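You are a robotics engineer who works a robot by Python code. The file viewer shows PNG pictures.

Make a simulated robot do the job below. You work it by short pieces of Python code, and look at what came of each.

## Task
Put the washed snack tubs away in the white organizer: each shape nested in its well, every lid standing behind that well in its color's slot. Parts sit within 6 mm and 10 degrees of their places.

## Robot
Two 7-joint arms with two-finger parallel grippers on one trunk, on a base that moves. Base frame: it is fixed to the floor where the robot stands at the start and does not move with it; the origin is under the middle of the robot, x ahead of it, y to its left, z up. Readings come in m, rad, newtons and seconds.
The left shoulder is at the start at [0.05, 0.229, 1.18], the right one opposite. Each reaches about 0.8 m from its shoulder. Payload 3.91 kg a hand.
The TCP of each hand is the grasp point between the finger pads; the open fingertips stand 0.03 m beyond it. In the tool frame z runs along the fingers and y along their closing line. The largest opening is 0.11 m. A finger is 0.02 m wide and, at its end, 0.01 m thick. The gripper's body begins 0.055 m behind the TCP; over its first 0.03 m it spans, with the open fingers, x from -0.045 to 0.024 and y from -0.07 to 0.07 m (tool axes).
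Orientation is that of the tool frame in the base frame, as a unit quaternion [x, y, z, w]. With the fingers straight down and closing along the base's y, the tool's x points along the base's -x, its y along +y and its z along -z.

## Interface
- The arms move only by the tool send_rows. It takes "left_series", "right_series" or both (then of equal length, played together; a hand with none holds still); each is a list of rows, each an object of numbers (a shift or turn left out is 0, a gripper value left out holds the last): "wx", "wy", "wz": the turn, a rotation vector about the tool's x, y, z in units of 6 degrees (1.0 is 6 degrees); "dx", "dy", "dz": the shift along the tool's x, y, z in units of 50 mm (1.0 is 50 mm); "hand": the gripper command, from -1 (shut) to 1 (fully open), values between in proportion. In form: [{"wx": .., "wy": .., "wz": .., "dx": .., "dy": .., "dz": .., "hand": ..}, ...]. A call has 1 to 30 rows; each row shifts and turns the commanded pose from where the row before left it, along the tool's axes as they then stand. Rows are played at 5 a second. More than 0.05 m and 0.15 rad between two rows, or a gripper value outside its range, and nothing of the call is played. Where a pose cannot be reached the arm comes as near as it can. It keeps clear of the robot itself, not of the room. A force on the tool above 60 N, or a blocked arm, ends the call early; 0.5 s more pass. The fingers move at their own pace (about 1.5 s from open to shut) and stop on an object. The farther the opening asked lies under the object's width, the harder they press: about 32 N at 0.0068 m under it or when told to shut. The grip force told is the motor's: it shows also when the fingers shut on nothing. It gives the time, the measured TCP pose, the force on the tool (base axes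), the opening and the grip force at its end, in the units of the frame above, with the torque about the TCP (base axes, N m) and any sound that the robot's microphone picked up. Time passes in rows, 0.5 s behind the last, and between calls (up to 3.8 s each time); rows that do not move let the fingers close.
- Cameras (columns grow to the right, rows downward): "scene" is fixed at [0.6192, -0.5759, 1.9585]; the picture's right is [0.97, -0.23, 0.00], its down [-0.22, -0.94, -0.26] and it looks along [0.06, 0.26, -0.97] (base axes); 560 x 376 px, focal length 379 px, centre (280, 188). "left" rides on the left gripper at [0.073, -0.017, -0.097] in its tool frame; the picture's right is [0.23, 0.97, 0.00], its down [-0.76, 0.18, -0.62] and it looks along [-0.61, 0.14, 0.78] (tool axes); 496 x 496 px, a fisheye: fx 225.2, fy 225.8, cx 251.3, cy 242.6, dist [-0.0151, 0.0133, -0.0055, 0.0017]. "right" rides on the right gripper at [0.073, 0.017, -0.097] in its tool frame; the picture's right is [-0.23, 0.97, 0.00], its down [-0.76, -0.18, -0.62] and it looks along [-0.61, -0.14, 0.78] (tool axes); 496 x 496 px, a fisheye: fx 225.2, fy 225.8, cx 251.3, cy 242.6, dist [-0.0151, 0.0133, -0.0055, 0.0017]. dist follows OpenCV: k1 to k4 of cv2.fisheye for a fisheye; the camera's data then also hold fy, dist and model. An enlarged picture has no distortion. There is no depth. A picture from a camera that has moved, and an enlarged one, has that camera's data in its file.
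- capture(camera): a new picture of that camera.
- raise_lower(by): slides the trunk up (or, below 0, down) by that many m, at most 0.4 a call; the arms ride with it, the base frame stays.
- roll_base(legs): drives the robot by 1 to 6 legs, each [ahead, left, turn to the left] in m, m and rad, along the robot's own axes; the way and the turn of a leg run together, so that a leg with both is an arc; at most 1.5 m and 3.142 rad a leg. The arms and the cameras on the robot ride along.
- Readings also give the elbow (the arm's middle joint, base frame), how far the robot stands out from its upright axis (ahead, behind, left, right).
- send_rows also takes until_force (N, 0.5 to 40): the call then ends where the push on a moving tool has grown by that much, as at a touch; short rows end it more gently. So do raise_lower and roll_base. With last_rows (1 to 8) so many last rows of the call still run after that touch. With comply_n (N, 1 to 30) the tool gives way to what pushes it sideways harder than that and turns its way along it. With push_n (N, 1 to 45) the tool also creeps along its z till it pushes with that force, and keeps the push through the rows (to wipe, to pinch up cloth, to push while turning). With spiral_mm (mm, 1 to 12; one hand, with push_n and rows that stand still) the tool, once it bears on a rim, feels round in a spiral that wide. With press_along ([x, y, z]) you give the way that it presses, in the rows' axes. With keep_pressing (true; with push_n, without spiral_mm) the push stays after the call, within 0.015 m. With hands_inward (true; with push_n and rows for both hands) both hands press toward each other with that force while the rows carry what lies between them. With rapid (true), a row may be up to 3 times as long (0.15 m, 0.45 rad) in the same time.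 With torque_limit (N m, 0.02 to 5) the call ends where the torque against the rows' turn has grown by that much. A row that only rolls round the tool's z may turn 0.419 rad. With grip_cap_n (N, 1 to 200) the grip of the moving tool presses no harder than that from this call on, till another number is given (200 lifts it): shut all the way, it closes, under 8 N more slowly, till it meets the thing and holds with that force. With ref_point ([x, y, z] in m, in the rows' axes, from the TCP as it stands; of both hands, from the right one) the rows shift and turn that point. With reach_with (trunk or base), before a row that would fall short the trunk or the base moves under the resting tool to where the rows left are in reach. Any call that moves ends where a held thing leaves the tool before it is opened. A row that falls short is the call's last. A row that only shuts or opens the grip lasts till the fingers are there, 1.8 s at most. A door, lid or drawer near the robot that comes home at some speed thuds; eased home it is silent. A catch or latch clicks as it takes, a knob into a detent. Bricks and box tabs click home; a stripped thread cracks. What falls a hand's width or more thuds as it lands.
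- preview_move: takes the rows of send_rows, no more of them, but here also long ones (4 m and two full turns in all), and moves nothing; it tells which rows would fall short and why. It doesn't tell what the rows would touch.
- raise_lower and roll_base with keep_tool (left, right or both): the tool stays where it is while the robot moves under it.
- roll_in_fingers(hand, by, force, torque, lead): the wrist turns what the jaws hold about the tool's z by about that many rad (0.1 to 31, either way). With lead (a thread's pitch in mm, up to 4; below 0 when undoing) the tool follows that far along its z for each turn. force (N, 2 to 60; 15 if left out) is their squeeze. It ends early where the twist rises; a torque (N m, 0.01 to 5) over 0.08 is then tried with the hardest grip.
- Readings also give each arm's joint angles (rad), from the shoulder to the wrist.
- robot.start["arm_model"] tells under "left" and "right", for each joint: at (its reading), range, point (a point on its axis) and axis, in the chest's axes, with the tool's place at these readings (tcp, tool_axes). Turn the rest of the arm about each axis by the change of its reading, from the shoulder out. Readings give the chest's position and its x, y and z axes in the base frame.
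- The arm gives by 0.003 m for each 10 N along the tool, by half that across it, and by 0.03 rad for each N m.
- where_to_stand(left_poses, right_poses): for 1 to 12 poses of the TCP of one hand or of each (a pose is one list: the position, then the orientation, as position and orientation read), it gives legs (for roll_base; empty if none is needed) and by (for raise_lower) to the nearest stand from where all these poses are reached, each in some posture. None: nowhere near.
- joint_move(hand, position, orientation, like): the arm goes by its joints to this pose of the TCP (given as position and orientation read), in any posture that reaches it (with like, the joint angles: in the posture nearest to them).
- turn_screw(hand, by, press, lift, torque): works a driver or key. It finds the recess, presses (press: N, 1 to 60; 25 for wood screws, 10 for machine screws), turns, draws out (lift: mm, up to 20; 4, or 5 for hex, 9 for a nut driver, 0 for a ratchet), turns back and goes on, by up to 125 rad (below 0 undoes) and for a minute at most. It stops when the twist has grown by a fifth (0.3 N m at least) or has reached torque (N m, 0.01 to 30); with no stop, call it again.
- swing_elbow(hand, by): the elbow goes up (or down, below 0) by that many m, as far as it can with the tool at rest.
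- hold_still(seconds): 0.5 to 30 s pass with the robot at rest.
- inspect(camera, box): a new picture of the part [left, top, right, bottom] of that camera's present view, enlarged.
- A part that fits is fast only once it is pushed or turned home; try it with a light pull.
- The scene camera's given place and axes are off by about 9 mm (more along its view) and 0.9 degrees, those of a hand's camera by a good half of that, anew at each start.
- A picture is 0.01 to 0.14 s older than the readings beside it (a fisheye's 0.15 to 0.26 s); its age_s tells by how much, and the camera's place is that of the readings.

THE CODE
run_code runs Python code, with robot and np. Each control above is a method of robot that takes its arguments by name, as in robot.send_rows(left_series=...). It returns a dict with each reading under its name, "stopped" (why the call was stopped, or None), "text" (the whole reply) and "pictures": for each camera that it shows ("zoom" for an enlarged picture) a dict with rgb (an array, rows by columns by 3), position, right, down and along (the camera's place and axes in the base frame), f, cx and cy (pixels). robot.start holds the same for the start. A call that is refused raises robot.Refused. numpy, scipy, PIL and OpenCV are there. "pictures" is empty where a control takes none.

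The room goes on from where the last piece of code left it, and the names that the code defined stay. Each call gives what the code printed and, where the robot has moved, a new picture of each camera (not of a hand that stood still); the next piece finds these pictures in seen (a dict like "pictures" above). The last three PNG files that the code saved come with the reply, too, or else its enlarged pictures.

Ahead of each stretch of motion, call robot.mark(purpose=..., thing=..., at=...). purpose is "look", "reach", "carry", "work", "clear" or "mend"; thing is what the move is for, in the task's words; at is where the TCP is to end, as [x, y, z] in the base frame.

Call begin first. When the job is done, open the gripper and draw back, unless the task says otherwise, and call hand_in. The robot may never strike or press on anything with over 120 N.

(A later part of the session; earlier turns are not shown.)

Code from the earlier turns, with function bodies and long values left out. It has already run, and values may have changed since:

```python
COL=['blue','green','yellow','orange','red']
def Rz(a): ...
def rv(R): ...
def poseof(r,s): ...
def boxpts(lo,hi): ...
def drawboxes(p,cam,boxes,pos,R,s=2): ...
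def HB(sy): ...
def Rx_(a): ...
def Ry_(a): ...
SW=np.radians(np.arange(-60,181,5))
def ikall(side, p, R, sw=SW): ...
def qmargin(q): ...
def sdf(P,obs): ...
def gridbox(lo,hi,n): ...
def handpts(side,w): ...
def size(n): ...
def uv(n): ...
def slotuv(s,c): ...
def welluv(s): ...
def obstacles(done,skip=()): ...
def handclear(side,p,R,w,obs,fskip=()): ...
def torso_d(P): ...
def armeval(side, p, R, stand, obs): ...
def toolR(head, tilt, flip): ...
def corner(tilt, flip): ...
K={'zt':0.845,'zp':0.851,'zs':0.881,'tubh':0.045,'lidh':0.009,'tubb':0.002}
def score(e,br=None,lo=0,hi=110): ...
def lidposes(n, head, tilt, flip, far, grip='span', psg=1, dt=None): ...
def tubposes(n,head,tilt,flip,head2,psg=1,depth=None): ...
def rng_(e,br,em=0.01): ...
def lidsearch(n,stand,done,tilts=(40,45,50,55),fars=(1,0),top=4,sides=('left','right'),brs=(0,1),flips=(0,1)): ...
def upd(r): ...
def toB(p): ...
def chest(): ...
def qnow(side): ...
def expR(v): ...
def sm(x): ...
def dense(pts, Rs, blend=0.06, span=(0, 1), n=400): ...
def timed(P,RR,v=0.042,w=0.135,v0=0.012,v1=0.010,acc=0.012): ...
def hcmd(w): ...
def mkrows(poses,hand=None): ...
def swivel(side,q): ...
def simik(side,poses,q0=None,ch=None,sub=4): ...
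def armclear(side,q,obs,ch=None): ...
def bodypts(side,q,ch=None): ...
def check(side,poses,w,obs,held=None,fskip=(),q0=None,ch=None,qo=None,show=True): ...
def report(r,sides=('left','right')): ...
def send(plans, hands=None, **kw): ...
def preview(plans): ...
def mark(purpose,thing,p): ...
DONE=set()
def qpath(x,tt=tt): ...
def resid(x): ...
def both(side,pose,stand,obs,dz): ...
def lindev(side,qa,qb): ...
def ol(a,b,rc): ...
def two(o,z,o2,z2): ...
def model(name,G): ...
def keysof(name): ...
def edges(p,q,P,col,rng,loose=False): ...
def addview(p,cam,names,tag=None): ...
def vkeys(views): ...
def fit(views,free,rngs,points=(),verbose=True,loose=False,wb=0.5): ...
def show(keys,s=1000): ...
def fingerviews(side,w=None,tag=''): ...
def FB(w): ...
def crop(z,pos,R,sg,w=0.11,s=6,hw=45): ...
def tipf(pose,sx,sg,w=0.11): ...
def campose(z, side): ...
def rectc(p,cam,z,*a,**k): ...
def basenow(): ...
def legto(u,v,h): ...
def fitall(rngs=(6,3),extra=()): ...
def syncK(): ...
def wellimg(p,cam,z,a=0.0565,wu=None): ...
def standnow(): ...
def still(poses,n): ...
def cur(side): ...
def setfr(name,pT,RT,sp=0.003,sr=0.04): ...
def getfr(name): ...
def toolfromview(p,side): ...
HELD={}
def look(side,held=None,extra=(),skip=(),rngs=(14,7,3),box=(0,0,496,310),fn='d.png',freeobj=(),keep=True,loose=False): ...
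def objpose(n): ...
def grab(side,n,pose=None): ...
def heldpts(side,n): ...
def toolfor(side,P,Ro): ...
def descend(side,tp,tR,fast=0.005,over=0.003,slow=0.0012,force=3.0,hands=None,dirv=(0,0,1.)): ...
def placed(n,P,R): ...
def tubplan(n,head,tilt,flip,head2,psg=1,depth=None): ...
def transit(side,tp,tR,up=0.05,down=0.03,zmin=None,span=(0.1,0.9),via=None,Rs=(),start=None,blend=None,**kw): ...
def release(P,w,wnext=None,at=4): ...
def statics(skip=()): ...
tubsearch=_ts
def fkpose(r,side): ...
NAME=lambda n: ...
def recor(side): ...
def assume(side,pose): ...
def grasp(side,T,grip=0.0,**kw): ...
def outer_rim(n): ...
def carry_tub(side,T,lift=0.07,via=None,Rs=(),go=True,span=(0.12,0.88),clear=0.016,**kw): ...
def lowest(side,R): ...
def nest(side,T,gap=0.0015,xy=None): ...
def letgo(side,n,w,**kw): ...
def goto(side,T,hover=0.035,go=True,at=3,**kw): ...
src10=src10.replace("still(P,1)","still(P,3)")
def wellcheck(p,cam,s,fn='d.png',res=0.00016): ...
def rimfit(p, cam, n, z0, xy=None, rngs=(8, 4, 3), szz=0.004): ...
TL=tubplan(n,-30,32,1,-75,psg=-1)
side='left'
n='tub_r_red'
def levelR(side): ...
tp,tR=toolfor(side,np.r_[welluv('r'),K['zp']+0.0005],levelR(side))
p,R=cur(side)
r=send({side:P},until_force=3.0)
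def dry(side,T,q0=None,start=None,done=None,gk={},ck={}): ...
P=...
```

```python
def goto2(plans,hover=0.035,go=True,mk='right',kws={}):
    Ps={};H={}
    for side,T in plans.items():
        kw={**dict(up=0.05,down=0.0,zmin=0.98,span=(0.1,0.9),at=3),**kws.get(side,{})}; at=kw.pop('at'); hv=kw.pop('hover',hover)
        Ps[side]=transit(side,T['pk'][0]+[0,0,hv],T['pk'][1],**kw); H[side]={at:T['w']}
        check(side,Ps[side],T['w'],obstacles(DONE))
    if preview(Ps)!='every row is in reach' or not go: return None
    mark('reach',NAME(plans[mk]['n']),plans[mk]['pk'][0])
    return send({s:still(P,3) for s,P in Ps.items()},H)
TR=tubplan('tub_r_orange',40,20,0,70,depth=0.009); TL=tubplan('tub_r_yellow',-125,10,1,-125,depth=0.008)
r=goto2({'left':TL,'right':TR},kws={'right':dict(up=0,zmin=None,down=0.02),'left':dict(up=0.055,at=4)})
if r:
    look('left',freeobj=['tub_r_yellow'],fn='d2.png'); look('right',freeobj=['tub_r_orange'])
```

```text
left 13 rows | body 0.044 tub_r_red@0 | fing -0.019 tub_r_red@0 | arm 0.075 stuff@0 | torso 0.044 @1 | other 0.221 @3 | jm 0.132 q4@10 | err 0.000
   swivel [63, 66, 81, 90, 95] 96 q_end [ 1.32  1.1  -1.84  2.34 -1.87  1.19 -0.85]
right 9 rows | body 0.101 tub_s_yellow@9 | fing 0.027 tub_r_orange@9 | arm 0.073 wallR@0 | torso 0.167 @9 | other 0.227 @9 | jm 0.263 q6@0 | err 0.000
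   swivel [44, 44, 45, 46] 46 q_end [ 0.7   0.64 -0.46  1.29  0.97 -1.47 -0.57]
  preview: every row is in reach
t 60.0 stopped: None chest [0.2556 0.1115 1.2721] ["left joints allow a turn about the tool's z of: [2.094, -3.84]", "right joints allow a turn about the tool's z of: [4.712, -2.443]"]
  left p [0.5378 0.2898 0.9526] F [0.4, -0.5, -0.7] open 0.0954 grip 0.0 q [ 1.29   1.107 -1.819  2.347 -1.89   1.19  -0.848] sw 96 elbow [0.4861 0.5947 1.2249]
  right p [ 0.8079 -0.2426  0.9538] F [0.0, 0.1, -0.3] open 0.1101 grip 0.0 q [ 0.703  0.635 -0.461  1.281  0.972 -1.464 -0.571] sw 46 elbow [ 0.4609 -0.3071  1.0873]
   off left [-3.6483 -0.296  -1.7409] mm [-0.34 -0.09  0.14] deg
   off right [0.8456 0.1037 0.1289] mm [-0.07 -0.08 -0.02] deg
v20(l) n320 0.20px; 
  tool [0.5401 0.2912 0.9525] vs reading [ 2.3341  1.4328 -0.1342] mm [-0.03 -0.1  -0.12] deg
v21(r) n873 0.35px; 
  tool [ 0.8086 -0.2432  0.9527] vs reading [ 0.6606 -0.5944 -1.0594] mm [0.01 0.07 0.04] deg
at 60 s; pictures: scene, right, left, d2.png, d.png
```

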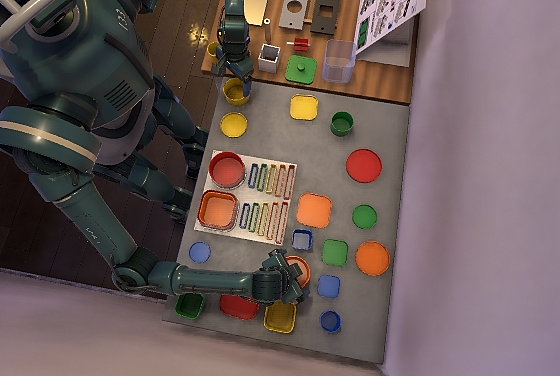

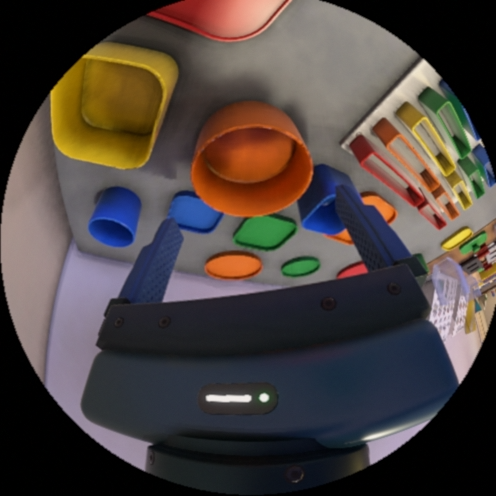

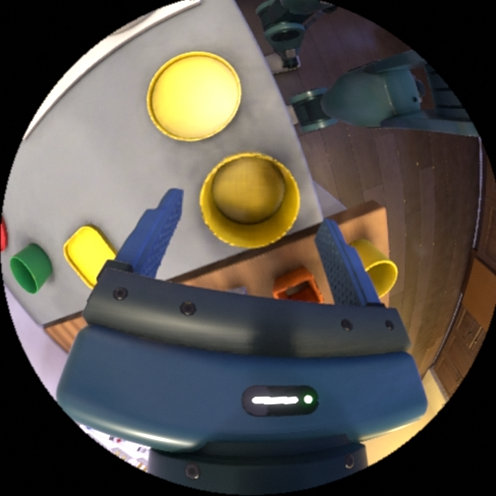

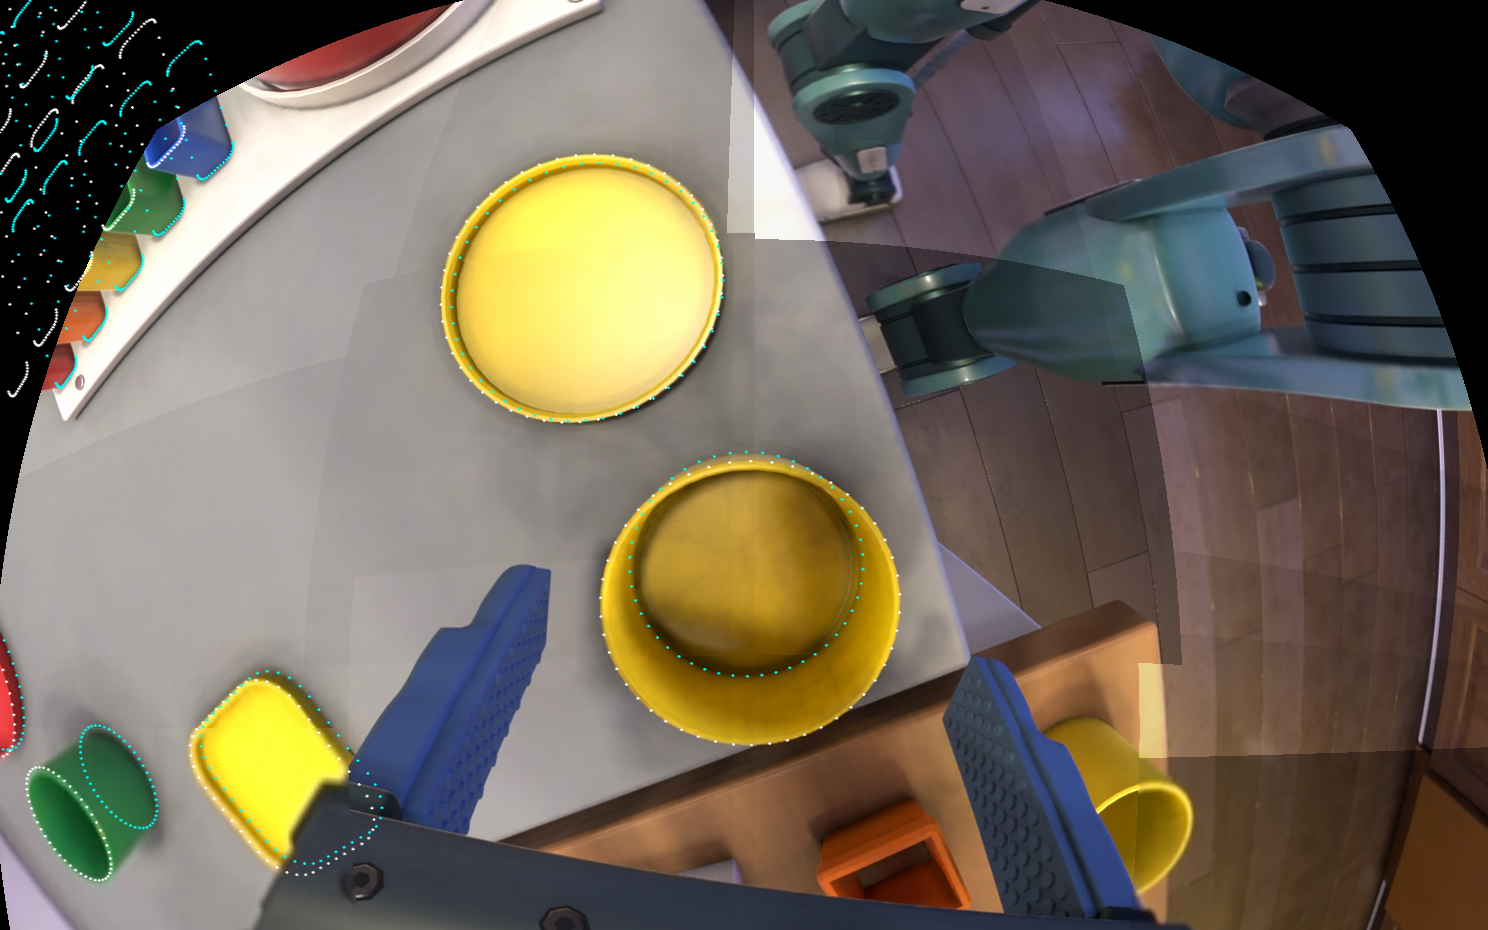

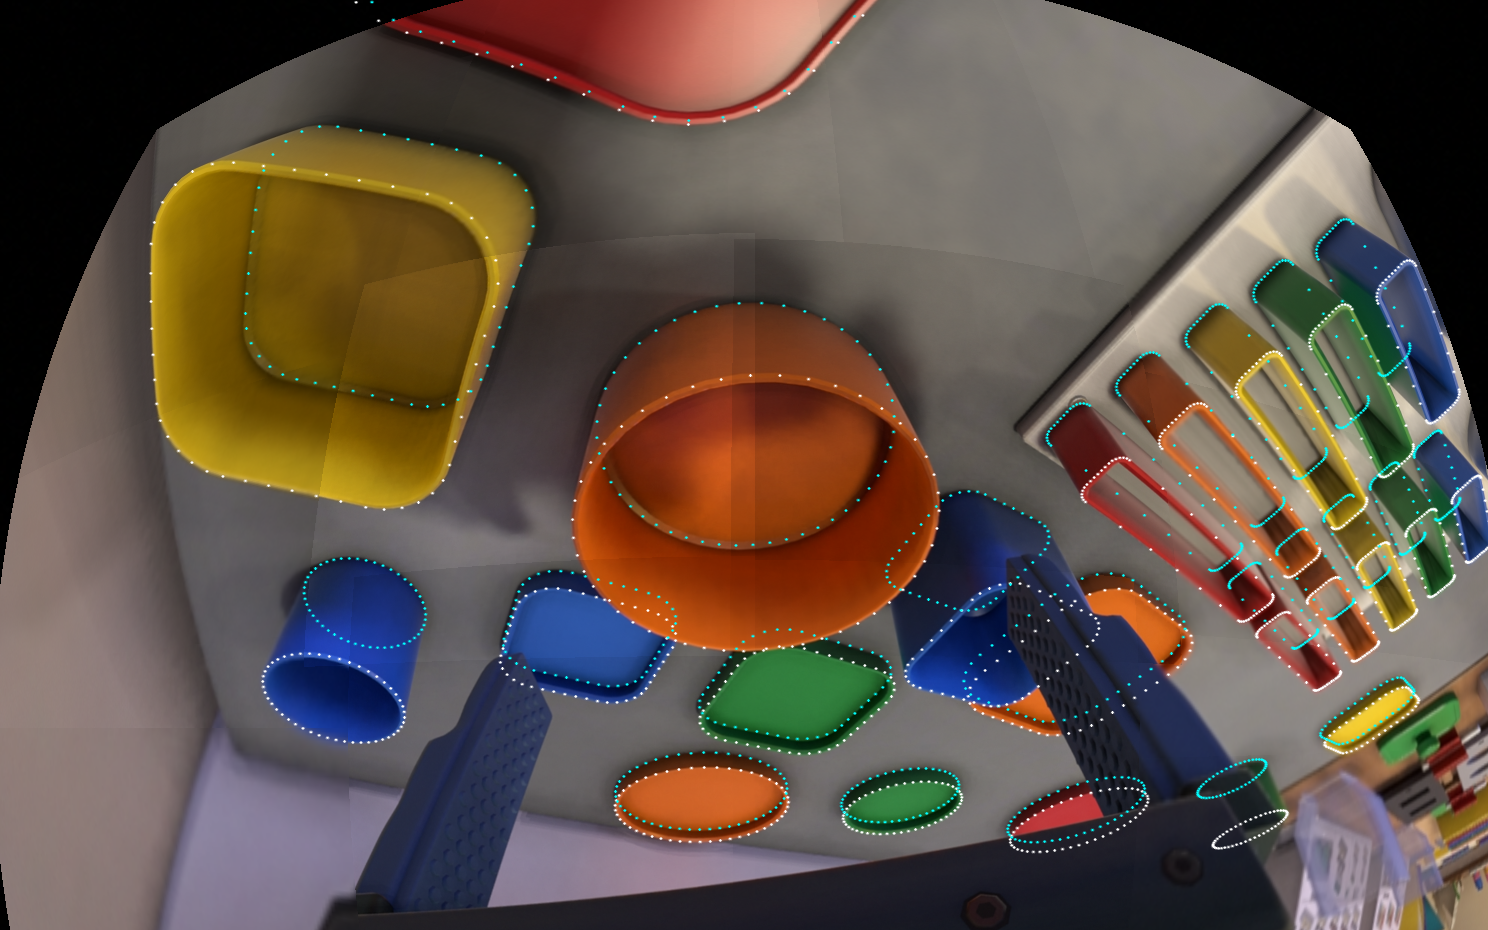

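```python
side='right'; n='tub_r_orange'; T=TR
r=grasp(side,T)
if r['right_opening']>0.085:
    r=carry_tub(side,T,lift=0.075)
    if r: p=look(side,held=n); wellcheck(p,side,'r','d2.png')
```

```text
t 62.4 stopped: None chest [0.2556 0.1115 1.2721] ["right joints allow a turn about the tool's z of: [4.712, -2.443]"]
  right p [ 0.8078 -0.2417  0.92  ] F [-0.3, -0.2, 0.4] open 0.09 grip 31.9 q [ 0.67   0.611 -0.473  1.222  0.955 -1.388 -0.609] sw 46 elbow [ 0.4584 -0.3018  1.0807]
   off right [0.6632 1.056  1.3289] mm [-0.02 -0.2   0.1 ] deg
right 15 rows | body 0.066 tub_s_yellow@0 | fing 0.024 tub_s_blue@0 | arm 0.073 wallR@7 | torso 0.135 @15 | other 0.166 @15 | jm 0.198 q4@14 | err 0.000
   held 0 8 22 20 26 31 31 41 39 24 22 23 24 26 22 16
   swivel [46, 45, 47, 48, 44, 41] 41 q_end [ 0.41  0.54 -0.76  2.31  0.84 -1.75 -0.13]
  preview: every row is in reach
t 66.1 stopped: None chest [0.2566 0.1111 1.2711] ["right joints allow a turn about the tool's z of: [3.316, -3.142]"]
  right p [0.5638 0.0146 0.9871] F [-0.1, -0.1, 0.6] open 0.09 grip 32.1 q [ 0.407  0.539 -0.761  2.316  0.846 -1.759 -0.122] sw 41 elbow [ 0.4057 -0.2768  1.0267]
   off right [-1.7217 -0.3884  0.496 ] mm [-0.14  0.22  0.  ] deg
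v22(r) n493 0.44px; 
  tool [0.5655 0.0148 0.986 ] vs reading [ 1.6785  0.1787 -1.0863] mm [-0.01  0.06 -0.03] deg
v22(r) n21 0.10px; 
  held: change [-0.0576 -0.5883 -0.0697] mm [0.47 0.13 0.  ] deg; sd [ 0.6  0.4  0.4 10.4 17.2] 
  at [0.5682 0.0218 0.9183] normal [ 0.0108 -0.0034  0.9999] xaxis [ 0.8662  0.4996 -0.0077]
at 66 s; pictures: scene, right, d.png, d2.png
```

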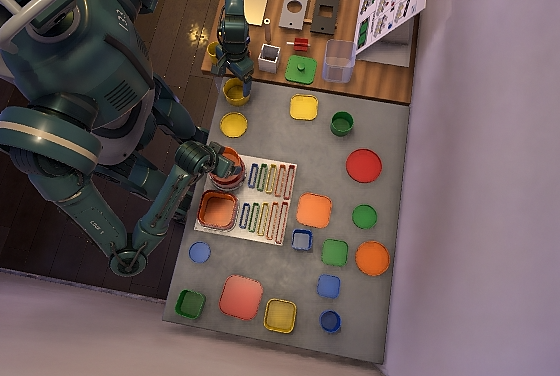

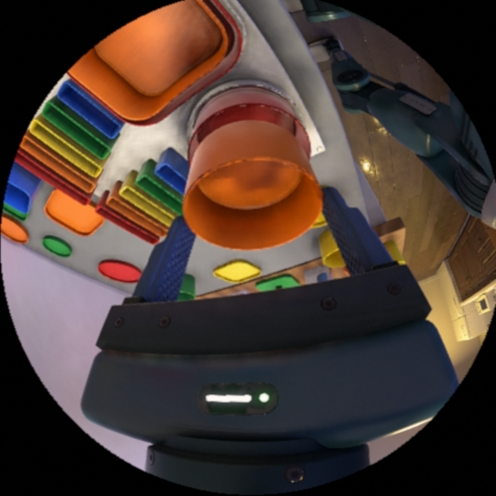

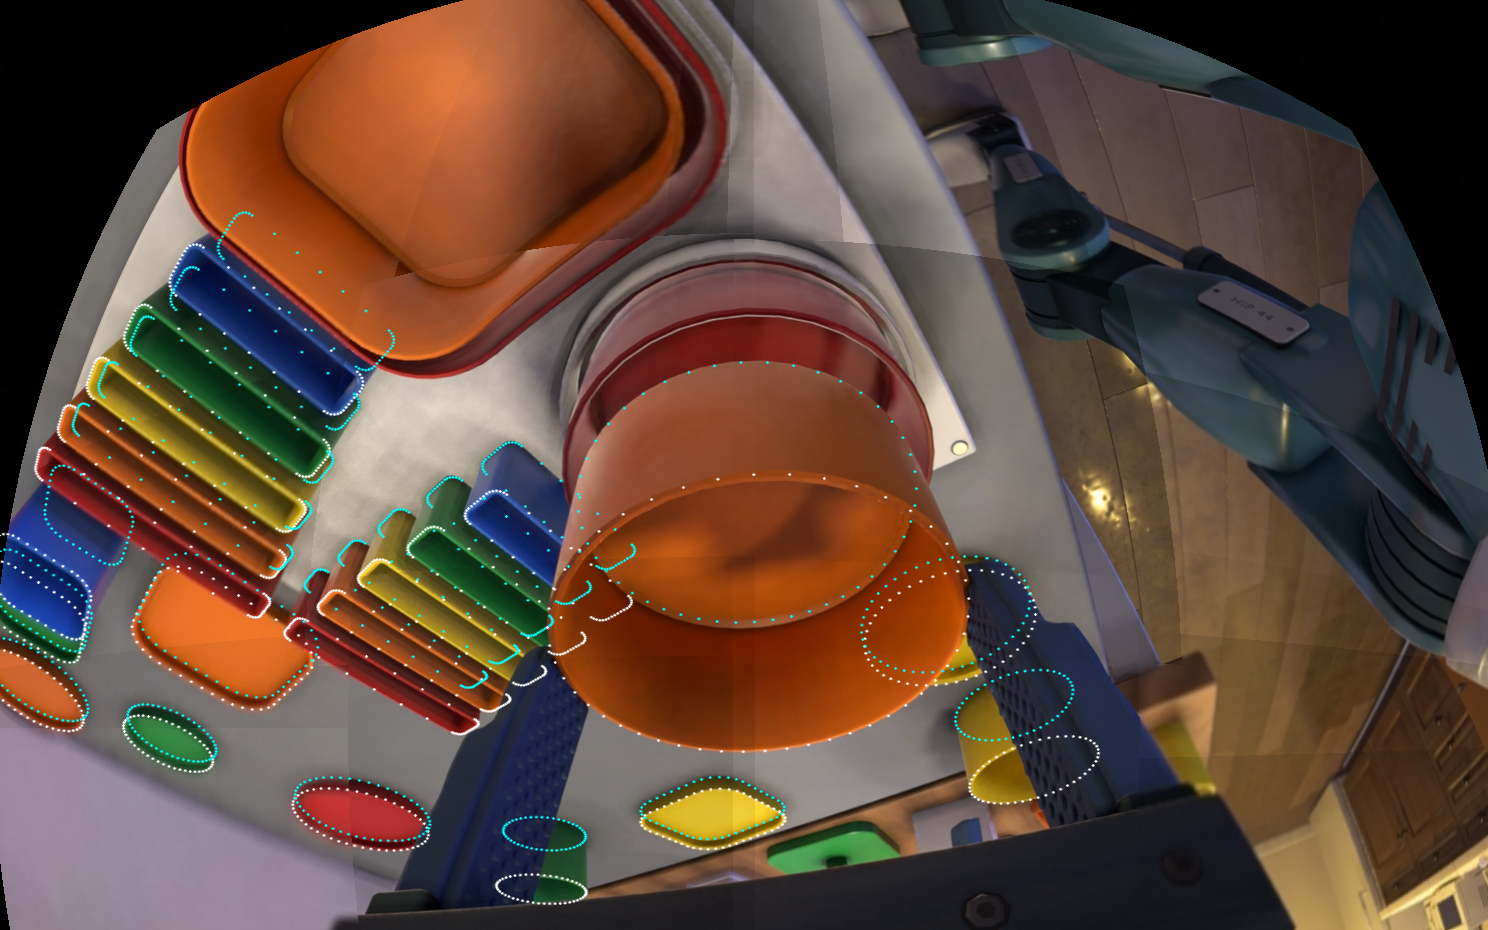

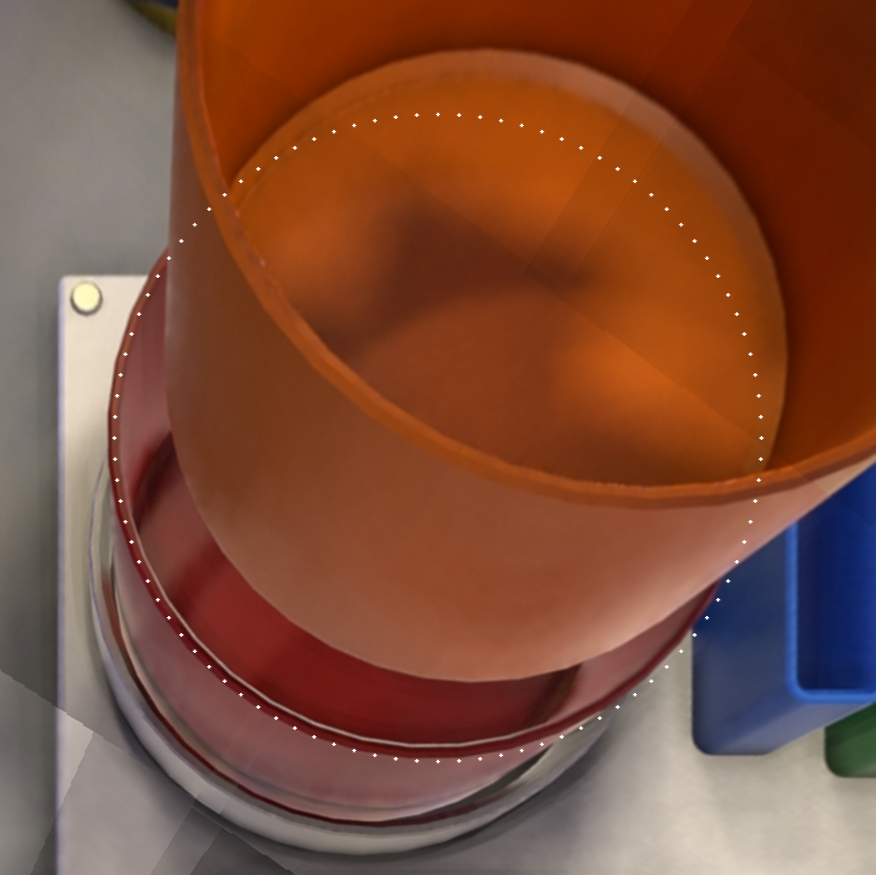

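```python
src10=src10.replace("return K['zp']+K['tubh']+(3-i)*K['tubb']","return K['zp']+0.001+K['tubh']+(3-i)*K['tubb']"); exec(src10); open('lib10.py','w').write(src10)
mark('carry',NAME(n),T['pl'][0])
r=nest(side,T)
if not r['stopped']:
    letgo(side,n,0.101); placed(n,np.r_[welluv('r'),K['zp']+0.004],Rz(0))
def worst(side,P,obs):
    st=standnow(); out=[]
    for p,R in P[::2]+[P[-1]]:
        e=armeval(side,p,R,st,obs[:1]); out.append(e['env'][(SW>0.5)&(SW<2.3)].min() if e else np.nan)
    return (np.array(out)*1000).round()
for a in [(0,0,0,0),(-90,0,0,-90),(0,12,0,0),(0,20,0,90),(0,10,0,90),(90,0,0,90)]:
    print(a); T2=tubplan('tub_s_yellow',*a); q,P=dry('right',T2); preview({'right':P}); print('   worst wall',worst('right',P,obstacles(DONE)))
```

```text
drop left 7.8 mm
t 69.0 stopped: None chest [0.2566 0.1111 1.2711] ["right joints allow a turn about the tool's z of: [2.269, -4.014]"]
  right p [0.5656 0.0165 0.9395] F [-0.5, -0.2, -0.2] open 0.09 grip 31.8 q [ 0.321  0.572 -0.817  2.243  0.737 -1.604 -0.192] sw 42 elbow [ 0.3829 -0.2765  1.0215]
   off right [0.7135 0.6129 1.9716] mm [ 0.46 -0.34  0.02] deg
   to target (reading) [0.7135 0.6129 1.9716]
t 69.6 stopped: None chest [0.2566 0.1111 1.2711] ["right joints allow a turn about the tool's z of: [2.269, -4.014]"]
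  right p [0.5657 0.0166 0.9394] F [0.1, 0.8, 0.8] open 0.101 grip 0.2 q [ 0.319  0.572 -0.817  2.243  0.737 -1.602 -0.194] sw 42 elbow [ 0.3829 -0.2765  1.0215]
(0, 0, 0, 0)
right 18 rows | body 0.028 wallR@17 | fing 0.002 tub_r_orange@0 | arm 0.051 wallR@17 | torso 0.134 @1 | other 0.172 @2 | jm 0.179 q6@12 | err 0.000
   swivel [42, 43, 48, 49, 47, 45, 45] 45 q_end [ 0.91  0.58 -0.53  0.78  0.76 -1.57 -0.15]
right 15 rows | body 0.028 wallR@0 | fing 0.004 tub_s_orange@15 | arm 0.048 wallR@10 | torso 0.169 @15 | other 0.238 @14 | jm 0.033 q6@12 | err 0.000
   swivel [45, 45, 46, 53, 57, 58] 58 q_end [ 0.46  0.8  -0.83  2.21  0.9  -1.8   0.99]
  preview: every row is in reach
   worst wall [57. 54. 28.  9.  4.  5. 15. 35. 52. 52. 52. 32.  8. -1.  0. 10. 15. 21.]
(-90, 0, 0, -90)
right 28 rows | body 0.047 wallR@27 | fing 0.002 tub_r_orange@0 | arm 0.051 wallR@27 | torso 0.134 @1 | other 0.172 @2 | jm 0.043 q6@21 | err 0.000
   swivel [42, 43, 45, 43, 41, 37, 33, 29, 25, 25] 25 q_end [ 0.86  0.46 -0.17  0.78  0.43 -1.65  1.31]
right 15 rows | body 0.047 wallR@0 | fing 0.004 tub_s_orange@15 | arm 0.047 wallR@10 | torso 0.160 @0 | other 0.213 @15 | jm 0.034 q6@5 | err 0.000
   swivel [25, 25, 43, 53, 57, 58] 58 q_end [ 0.46  0.8  -0.83  2.21  0.9  -1.8   2.56]
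  preview: every row is in reach
   worst wall [57. 54. 29. 14.  6.  2.  1.  1.  2.  5. 10. 18. 34. 52. 52. 52. 32.  8. -1.  0. 10. 15. 21.]
(0, 12, 0, 0)
right 18 rows | body 0.028 wallR@18 | fing 0.002 tub_r_orange@0 | arm 0.052 wallR@17 | torso 0.134 @1 | other 0.172 @2 | jm 0.219 q4@3 | err 0.000
   swivel [42, 43, 49, 50, 48, 45, 46] 46 q_end [ 0.7   0.67 -0.4   1.09  0.77 -1.45 -0.07]
right 15 rows | body 0.028 wallR@0 | fing 0.004 tub_s_orange@15 | arm 0.052 wallR@2 | torso 0.154 @15 | other 0.237 @14 | jm 0.030 q6@13 | err 0.000
   swivel [46, 45, 48, 47, 49, 50] 50 q_end [ 0.21  0.76 -0.67  2.35  0.6  -1.77  0.91]
  preview: every row is in reach
   worst wall [ 57.  54.  28.   5.  -4.  -6.  -2.   8.  19.  28.  22.   5. -10. -15. -12.  -0.   6.  11.]
(0, 20, 0, 90)
right 18 rows | body 0.029 wallR@17 | fing 0.002 tub_r_orange@0 | arm 0.052 wallR@17 | torso 0.134 @1 | other 0.172 @2 | jm 0.219 q4@3 | err 0.000
   swivel [42, 43, 49, 51, 49, 46, 46] 46 q_end [ 0.56  0.7  -0.31  1.23  0.78 -1.33 -0.05]
right 19 rows | body 0.029 wallR@0 | fing 0.004 tub_s_orange@19 | arm 0.023 wallR@12 | torso 0.168 @0 | other 0.293 @18 | jm 0.245 q4@17 | err 0.000
   swivel [46, 46, 50, 54, 57, 57, 57] 58 q_end [ 0.17  0.87 -0.47  2.18  1.14 -1.55 -0.84]
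  preview: every row is in reach
   worst wall [ 57.  54.  27.   2.  -9. -13. -11.  -4.   4.  11.   6.  -6. -17. -22. -24. -25. -23. -20. -18. -12.]
(0, 10, 0, 90)
right 18 rows | body 0.028 wallR@17 | fing 0.002 tub_r_orange@0 | arm 0.052 wallR@17 | torso 0.134 @1 | other 0.172 @2 | jm 0.219 q4@3 | err 0.000
   swivel [42, 43, 49, 50, 48, 45, 46] 46 q_end [ 0.73  0.66 -0.42  1.04  0.77 -1.47 -0.08]
right 19 rows | body 0.028 wallR@0 | fing 0.004 tub_s_orange@19 | arm 0.031 wallR@13 | torso 0.168 @19 | other 0.278 @18 | jm 0.158 q6@16 | err 0.000
   swivel [46, 45, 50, 54, 56, 56, 55] 57 q_end [ 0.31  0.84 -0.63  2.21  1.   -1.68 -0.71]
  preview: every row is in reach
   worst wall [ 57.  54.  28.   5.  -3.  -5.   0.  12.  23.  33.  27.  11.  -4. -10. -14. -15. -13.  -8.  -5.   1.]
(90, 0, 0, 90)
right 17 rows | body -0.006 wallR@16 | fing 0.002 tub_r_orange@0 | arm 0.048 wallR@10 | torso 0.134 @1 | other 0.172 @2 | jm 0.221 q4@3 | err 0.000
   swivel [42, 43, 52, 57, 58, 57] 57 q_end [ 0.97  0.64 -0.75  0.78  0.95 -1.51 -1.66]
right 15 rows | body -0.006 wallR@0 | fing 0.004 tub_s_orange@15 | arm 0.032 wallR@8 | torso 0.169 @15 | other 0.264 @15 | jm 0.031 q6@12 | err 0.000
   swivel [57, 57, 60, 60, 56, 58] 58 q_end [ 0.45  0.8  -0.83  2.21  0.89 -1.81 -0.59]
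  preview: every row is in reach
   worst wall [57. 54. 28. 10.  7. 11. 24. 45. 52. 52. 48. 17.  2. -2.  4. 14. 21. 21.]
at 70 s; pictures: scene, right
```

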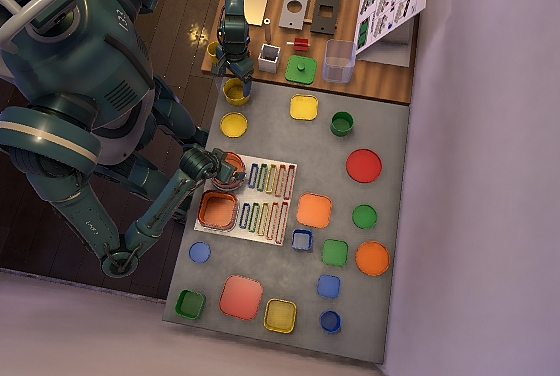

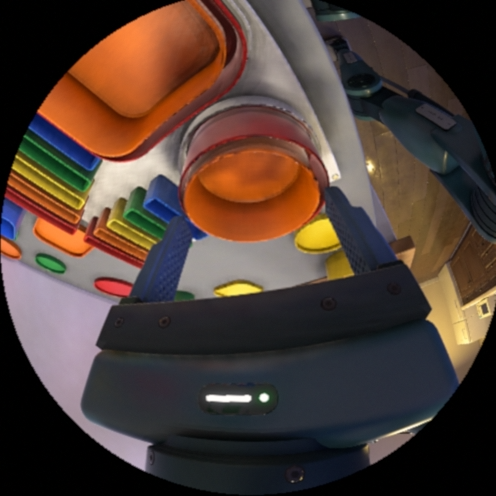

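```python
def stackcheck(p,cam,s):
    for c in COL[::-1]:
        nn='tub_%s_%s'%(s,c)
        if nn in DONE:
            x,k=rimfit(p,cam,nn,K['zp']+0.046+(4-COL.index(c))*0.004); print('  ',nn,((x[:2]-welluv(s))*1000).round(1),'rim %.1f'%((x[2]-K['zp'])*1000),'yaw %.1f'%np.degrees(x[3]),k)
p=look('right',fn=None); stackcheck(p,'right','r')
TR=tubplan('tub_s_yellow',0,0,0,0)
r=goto('right',TR,via=[(0.74,-0.12,0.99)],zmin=0.985,blend=0.08)
if r:
    look('right',freeobj=['tub_s_yellow'],fn='d2.png')
    side='left'; n='tub_r_yellow'; T=TL; look('left',freeobj=[n],fn=None)
    r=grasp(side,T)
    if r['left_opening']>0.072:
        r=carry_tub(side,T,lift=0.078)
        if r: p=look(side,held=n)
```

```text
v23(r) n318 0.45px; 
  tool [0.566  0.0158 0.9382] vs reading [ 0.3037 -0.7357 -1.1629] mm [-0.06 -0.06  0.  ] deg
   tub_r_red [-0.9  0.3] rim 45.0 yaw -0.0 34
   tub_r_orange [ 1.1 -0.5] rim 50.5 yaw -0.0 70
right 17 rows | body 0.028 wallR@17 | fing 0.002 tub_r_orange@0 | arm 0.051 wallR@17 | torso 0.134 @0 | other 0.172 @2 | jm 0.178 q6@12 | err 0.000
   swivel [42, 43, 45, 44, 44, 44] 45 q_end [ 0.93  0.61 -0.51  0.87  0.77 -1.66 -0.12]
  preview: every row is in reach
t 73.7 stopped: None chest [0.2566 0.1111 1.2711] ["right joints allow a turn about the tool's z of: [3.491, -2.967]"]
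  right p [ 0.7976 -0.3537  0.9543] F [0.4, -0.5, -0.2] open 0.096 grip 0.1 q [ 0.932  0.616 -0.513  0.878  0.771 -1.667 -0.115] sw 45 elbow [ 0.4981 -0.302   1.129 ]
   off right [-0.4468 -0.2522  0.7398] mm [-0.02  0.11  0.12] deg
v24(r) n417 0.39px; 
  tool [ 0.797  -0.3526  0.9547] vs reading [-0.6462  1.1387  0.4367] mm [-0.01 -0.19 -0.01] deg
v25(l) n311 0.21px; 
  tool [0.5402 0.2911 0.9526] vs reading [ 2.2586  1.3708 -0.2143] mm [-0.01  0.05 -0.01] deg
t 76.0 stopped: None chest [0.2567 0.1115 1.2727] ["left joints allow a turn about the tool's z of: [2.269, -3.84]"]
  left p [0.5415 0.2874 0.9215] F [-0.4, 0.1, 0.5] open 0.0788 grip 32.4 q [ 1.244  1.056 -1.876  2.281 -1.965  1.133 -0.834] sw 97 elbow [0.4922 0.587  1.2115]
   off left [ 0.2299 -2.442   2.1591] mm [ 0.31 -0.15  0.11] deg
left 12 rows | body 0.040 stuff@0 | fing 0.037 table@0 | arm 0.115 rod@0 | torso 0.144 @7 | other 0.166 @12 | jm 0.134 q4@4 | err 0.000
   held 0 8 26 47 66 71 72 41 27 28 27 24 17
   swivel [97, 95, 90, 87, 86] 86 q_end [ 1.37  0.16 -1.68  1.83 -1.72  1.33 -0.44]
  preview: every row is in reach
t 79.1 stopped: None chest [0.2557 0.1119 1.2684] ["left joints allow a turn about the tool's z of: [2.443, -3.491]"]
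  left p [0.5698 0.0267 0.9926] F [0.3, 0.3, -0.7] open 0.0788 grip 32.0 q [ 1.388  0.155 -1.682  1.834 -1.709  1.328 -0.436] sw 87 elbow [0.6246 0.3465 1.2096]
   off left [-0.9043  0.5837  0.3263] mm [ 0.23 -0.06  0.11] deg
v26(l) n496 0.52px; 
  tool [0.571  0.0253 0.9924] vs reading [ 1.2526 -1.3558 -0.1766] mm [ 0.01 -0.   -0.06] deg
v26(l) n39 0.16px; 
  held: change [ 1.0111  0.7638 -1.8086] mm [0.19 0.1  0.  ] deg; sd [ 0.4  0.5  0.4 18.9 13.4] 
  at [0.5698 0.023  0.9223] normal [ 0.0006 -0.0076  1.    ] xaxis [ 1.      0.0009 -0.0006]
at 79 s; pictures: scene, right, left, d2.png, d.png
```

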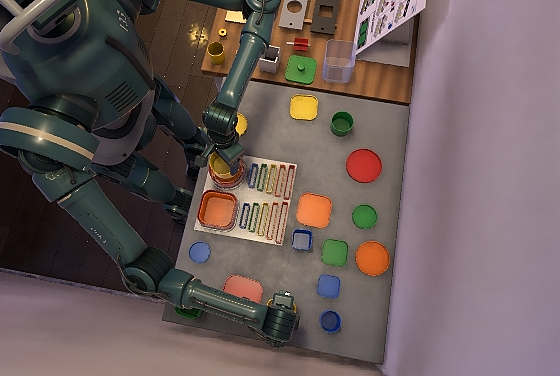

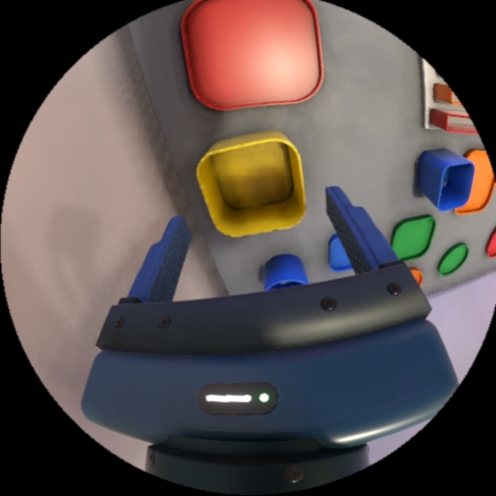

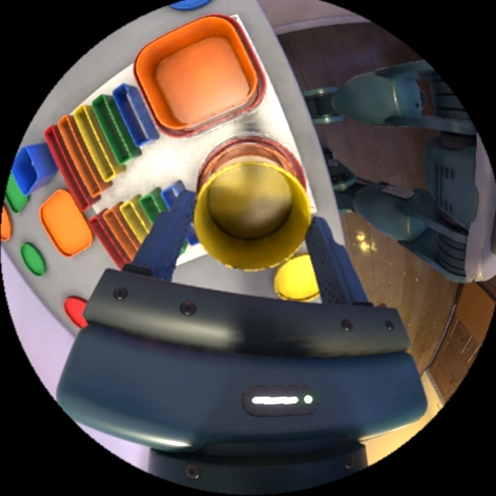

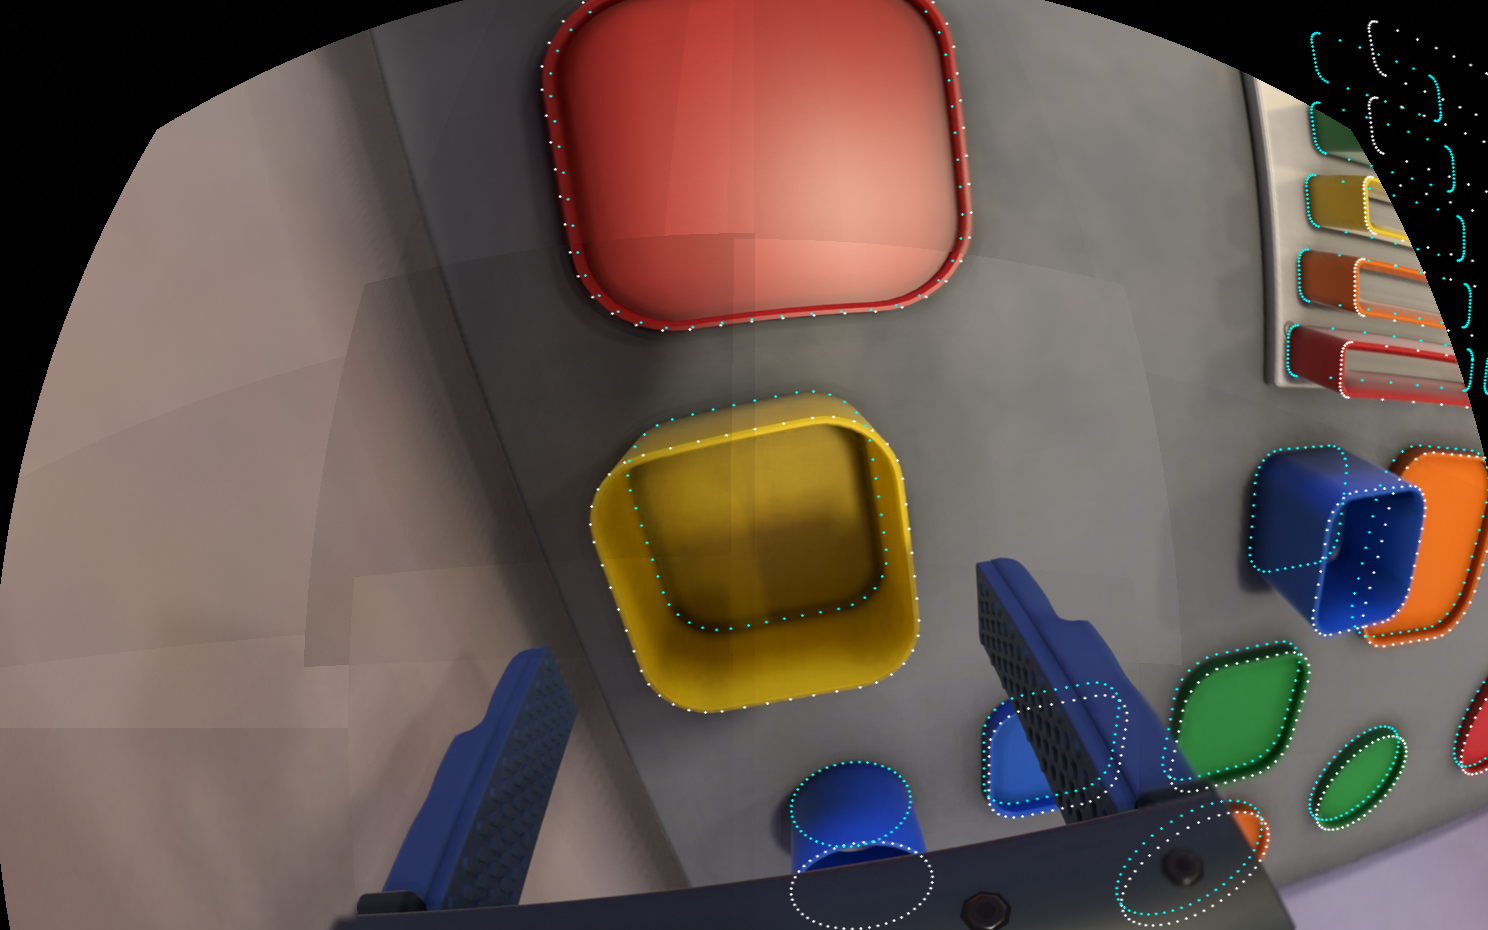

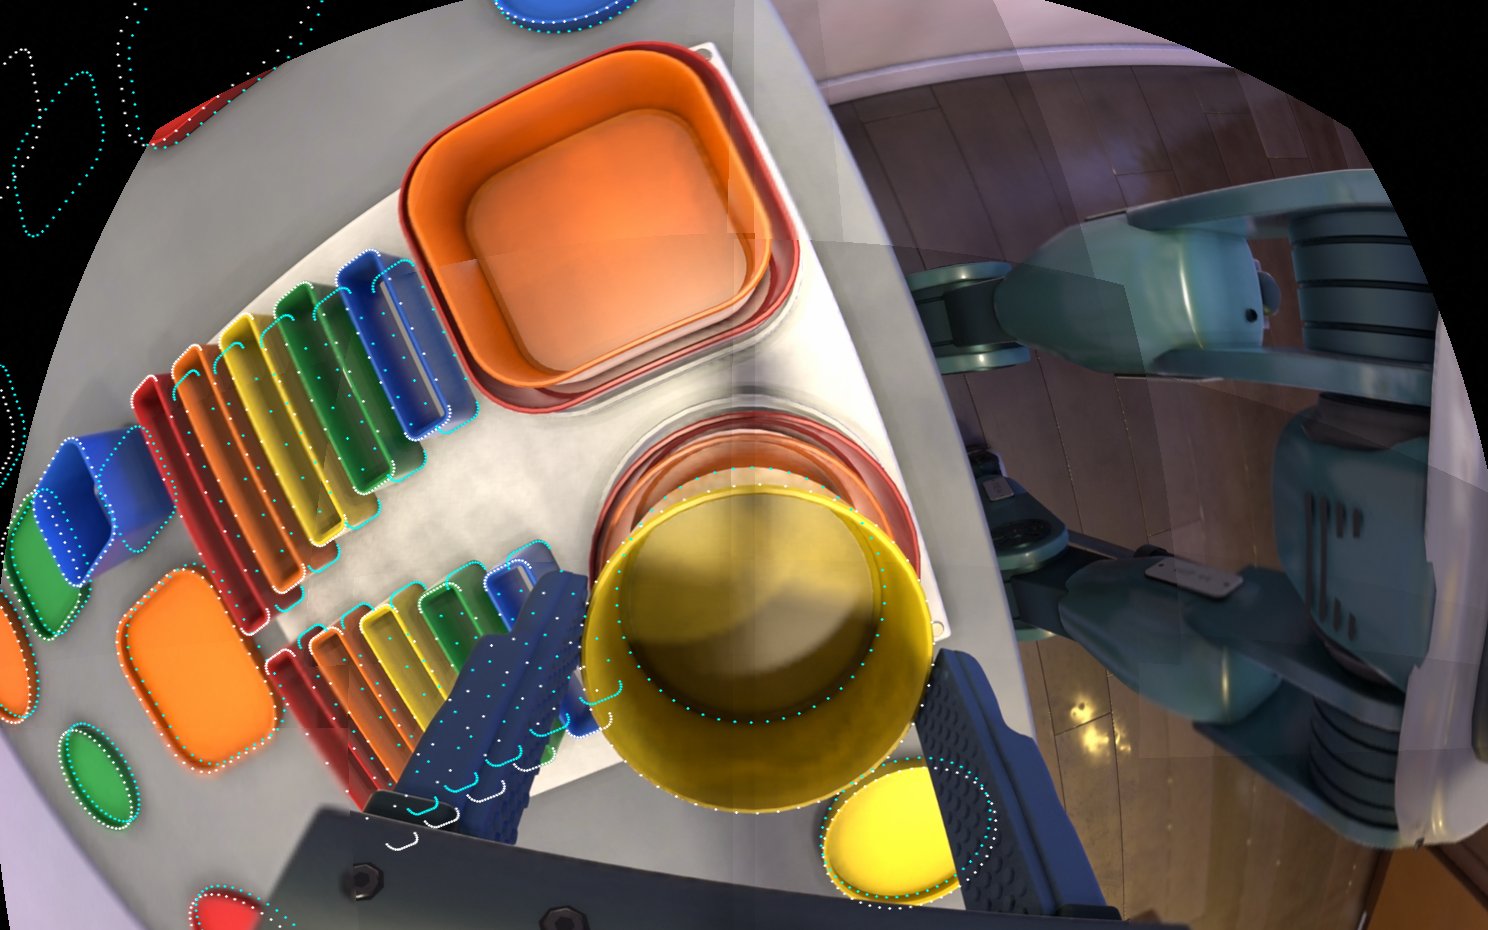

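```python
mark('carry',NAME(n),T['pl'][0])
r=nest(side,T)
if not r['stopped']:
    letgo(side,n,0.089); placed(n,np.r_[welluv('r'),K['zp']+0.008],Rz(0))
    p=look(side,fn=None); stackcheck(p,side,'r')
    n='tub_r_green'; T=TL=tubplan(n,-80,10,1,-110,depth=0.009)
    r=goto(side,T,zmin=0.985)
    if r: look(side,freeobj=[n])
```

```text
drop left 4.9 mm
t 82.0 stopped: None chest [0.2557 0.112  1.2684] ["left joints allow a turn about the tool's z of: [2.443, -4.014]"]
  left p [0.5692 0.0245 0.9421] F [0.0, 0.6, -0.7] open 0.0788 grip 32.1 q [ 1.302  0.147 -1.758  1.778 -1.806  1.248 -0.461] sw 86 elbow [0.6191 0.3447 1.1844]
   off left [-0.3595 -1.0877  1.1519] mm [-0.07  0.08  0.02] deg
   to target (reading) [-0.3595 -1.0877  1.1519]
t 82.5 stopped: None chest [0.2557 0.112  1.2684] ["left joints allow a turn about the tool's z of: [2.443, -4.014]"]
  left p [0.5692 0.0244 0.9416] F [-1.1, 0.1, -0.8] open 0.0887 grip 0.0 q [ 1.302  0.147 -1.759  1.777 -1.806  1.248 -0.461] sw 86 elbow [0.6163 0.3453 1.1831]
v27(l) n310 0.45px; 
  tool [0.5697 0.0247 0.9407] vs reading [ 0.4661  0.3541 -0.8593] mm [ 0.07 -0.12  0.  ] deg
   tub_r_red [-1.   0.2] rim 45.6 yaw -0.0 78
   tub_r_orange [ 0.8 -0.5] rim 49.9 yaw 0.0 91
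   tub_r_yellow [ 0.2 -1.1] rim 53.4 yaw 0.0 96
left 15 rows | body 0.078 tub_r_yellow@0 | fing 0.002 tub_r_yellow@0 | arm 0.080 sheet@14 | torso 0.141 @0 | other 0.175 @2 | jm 0.548 q2@0 | err 0.000
   swivel [86, 87, 88, 89, 89, 89] 89 q_end [ 1.35  0.34 -1.57  0.82 -1.54  1.26 -0.89]
  preview: every row is in reach
t 86.2 stopped: None chest [0.2572 0.1135 1.2706] ["left joints allow a turn about the tool's z of: [2.094, -3.84]"]
  left p [0.8816 0.2385 0.9522] F [0.0, -0.3, 0.4] open 0.0837 grip 0.0 q [ 1.337  0.339 -1.562  0.805 -1.538  1.26  -0.901] sw 89 elbow [0.6162 0.406  1.204 ]
   off left [-0.4059 -0.5097 -1.1409] mm [-0.31  0.34 -0.08] deg
v28(l) n356 0.23px; 
  tool [0.8825 0.2392 0.9524] vs reading [0.8702 0.6179 0.1544] mm [ 0.02 -0.04 -0.  ] deg
at 86 s; pictures: scene, left, d.png
```

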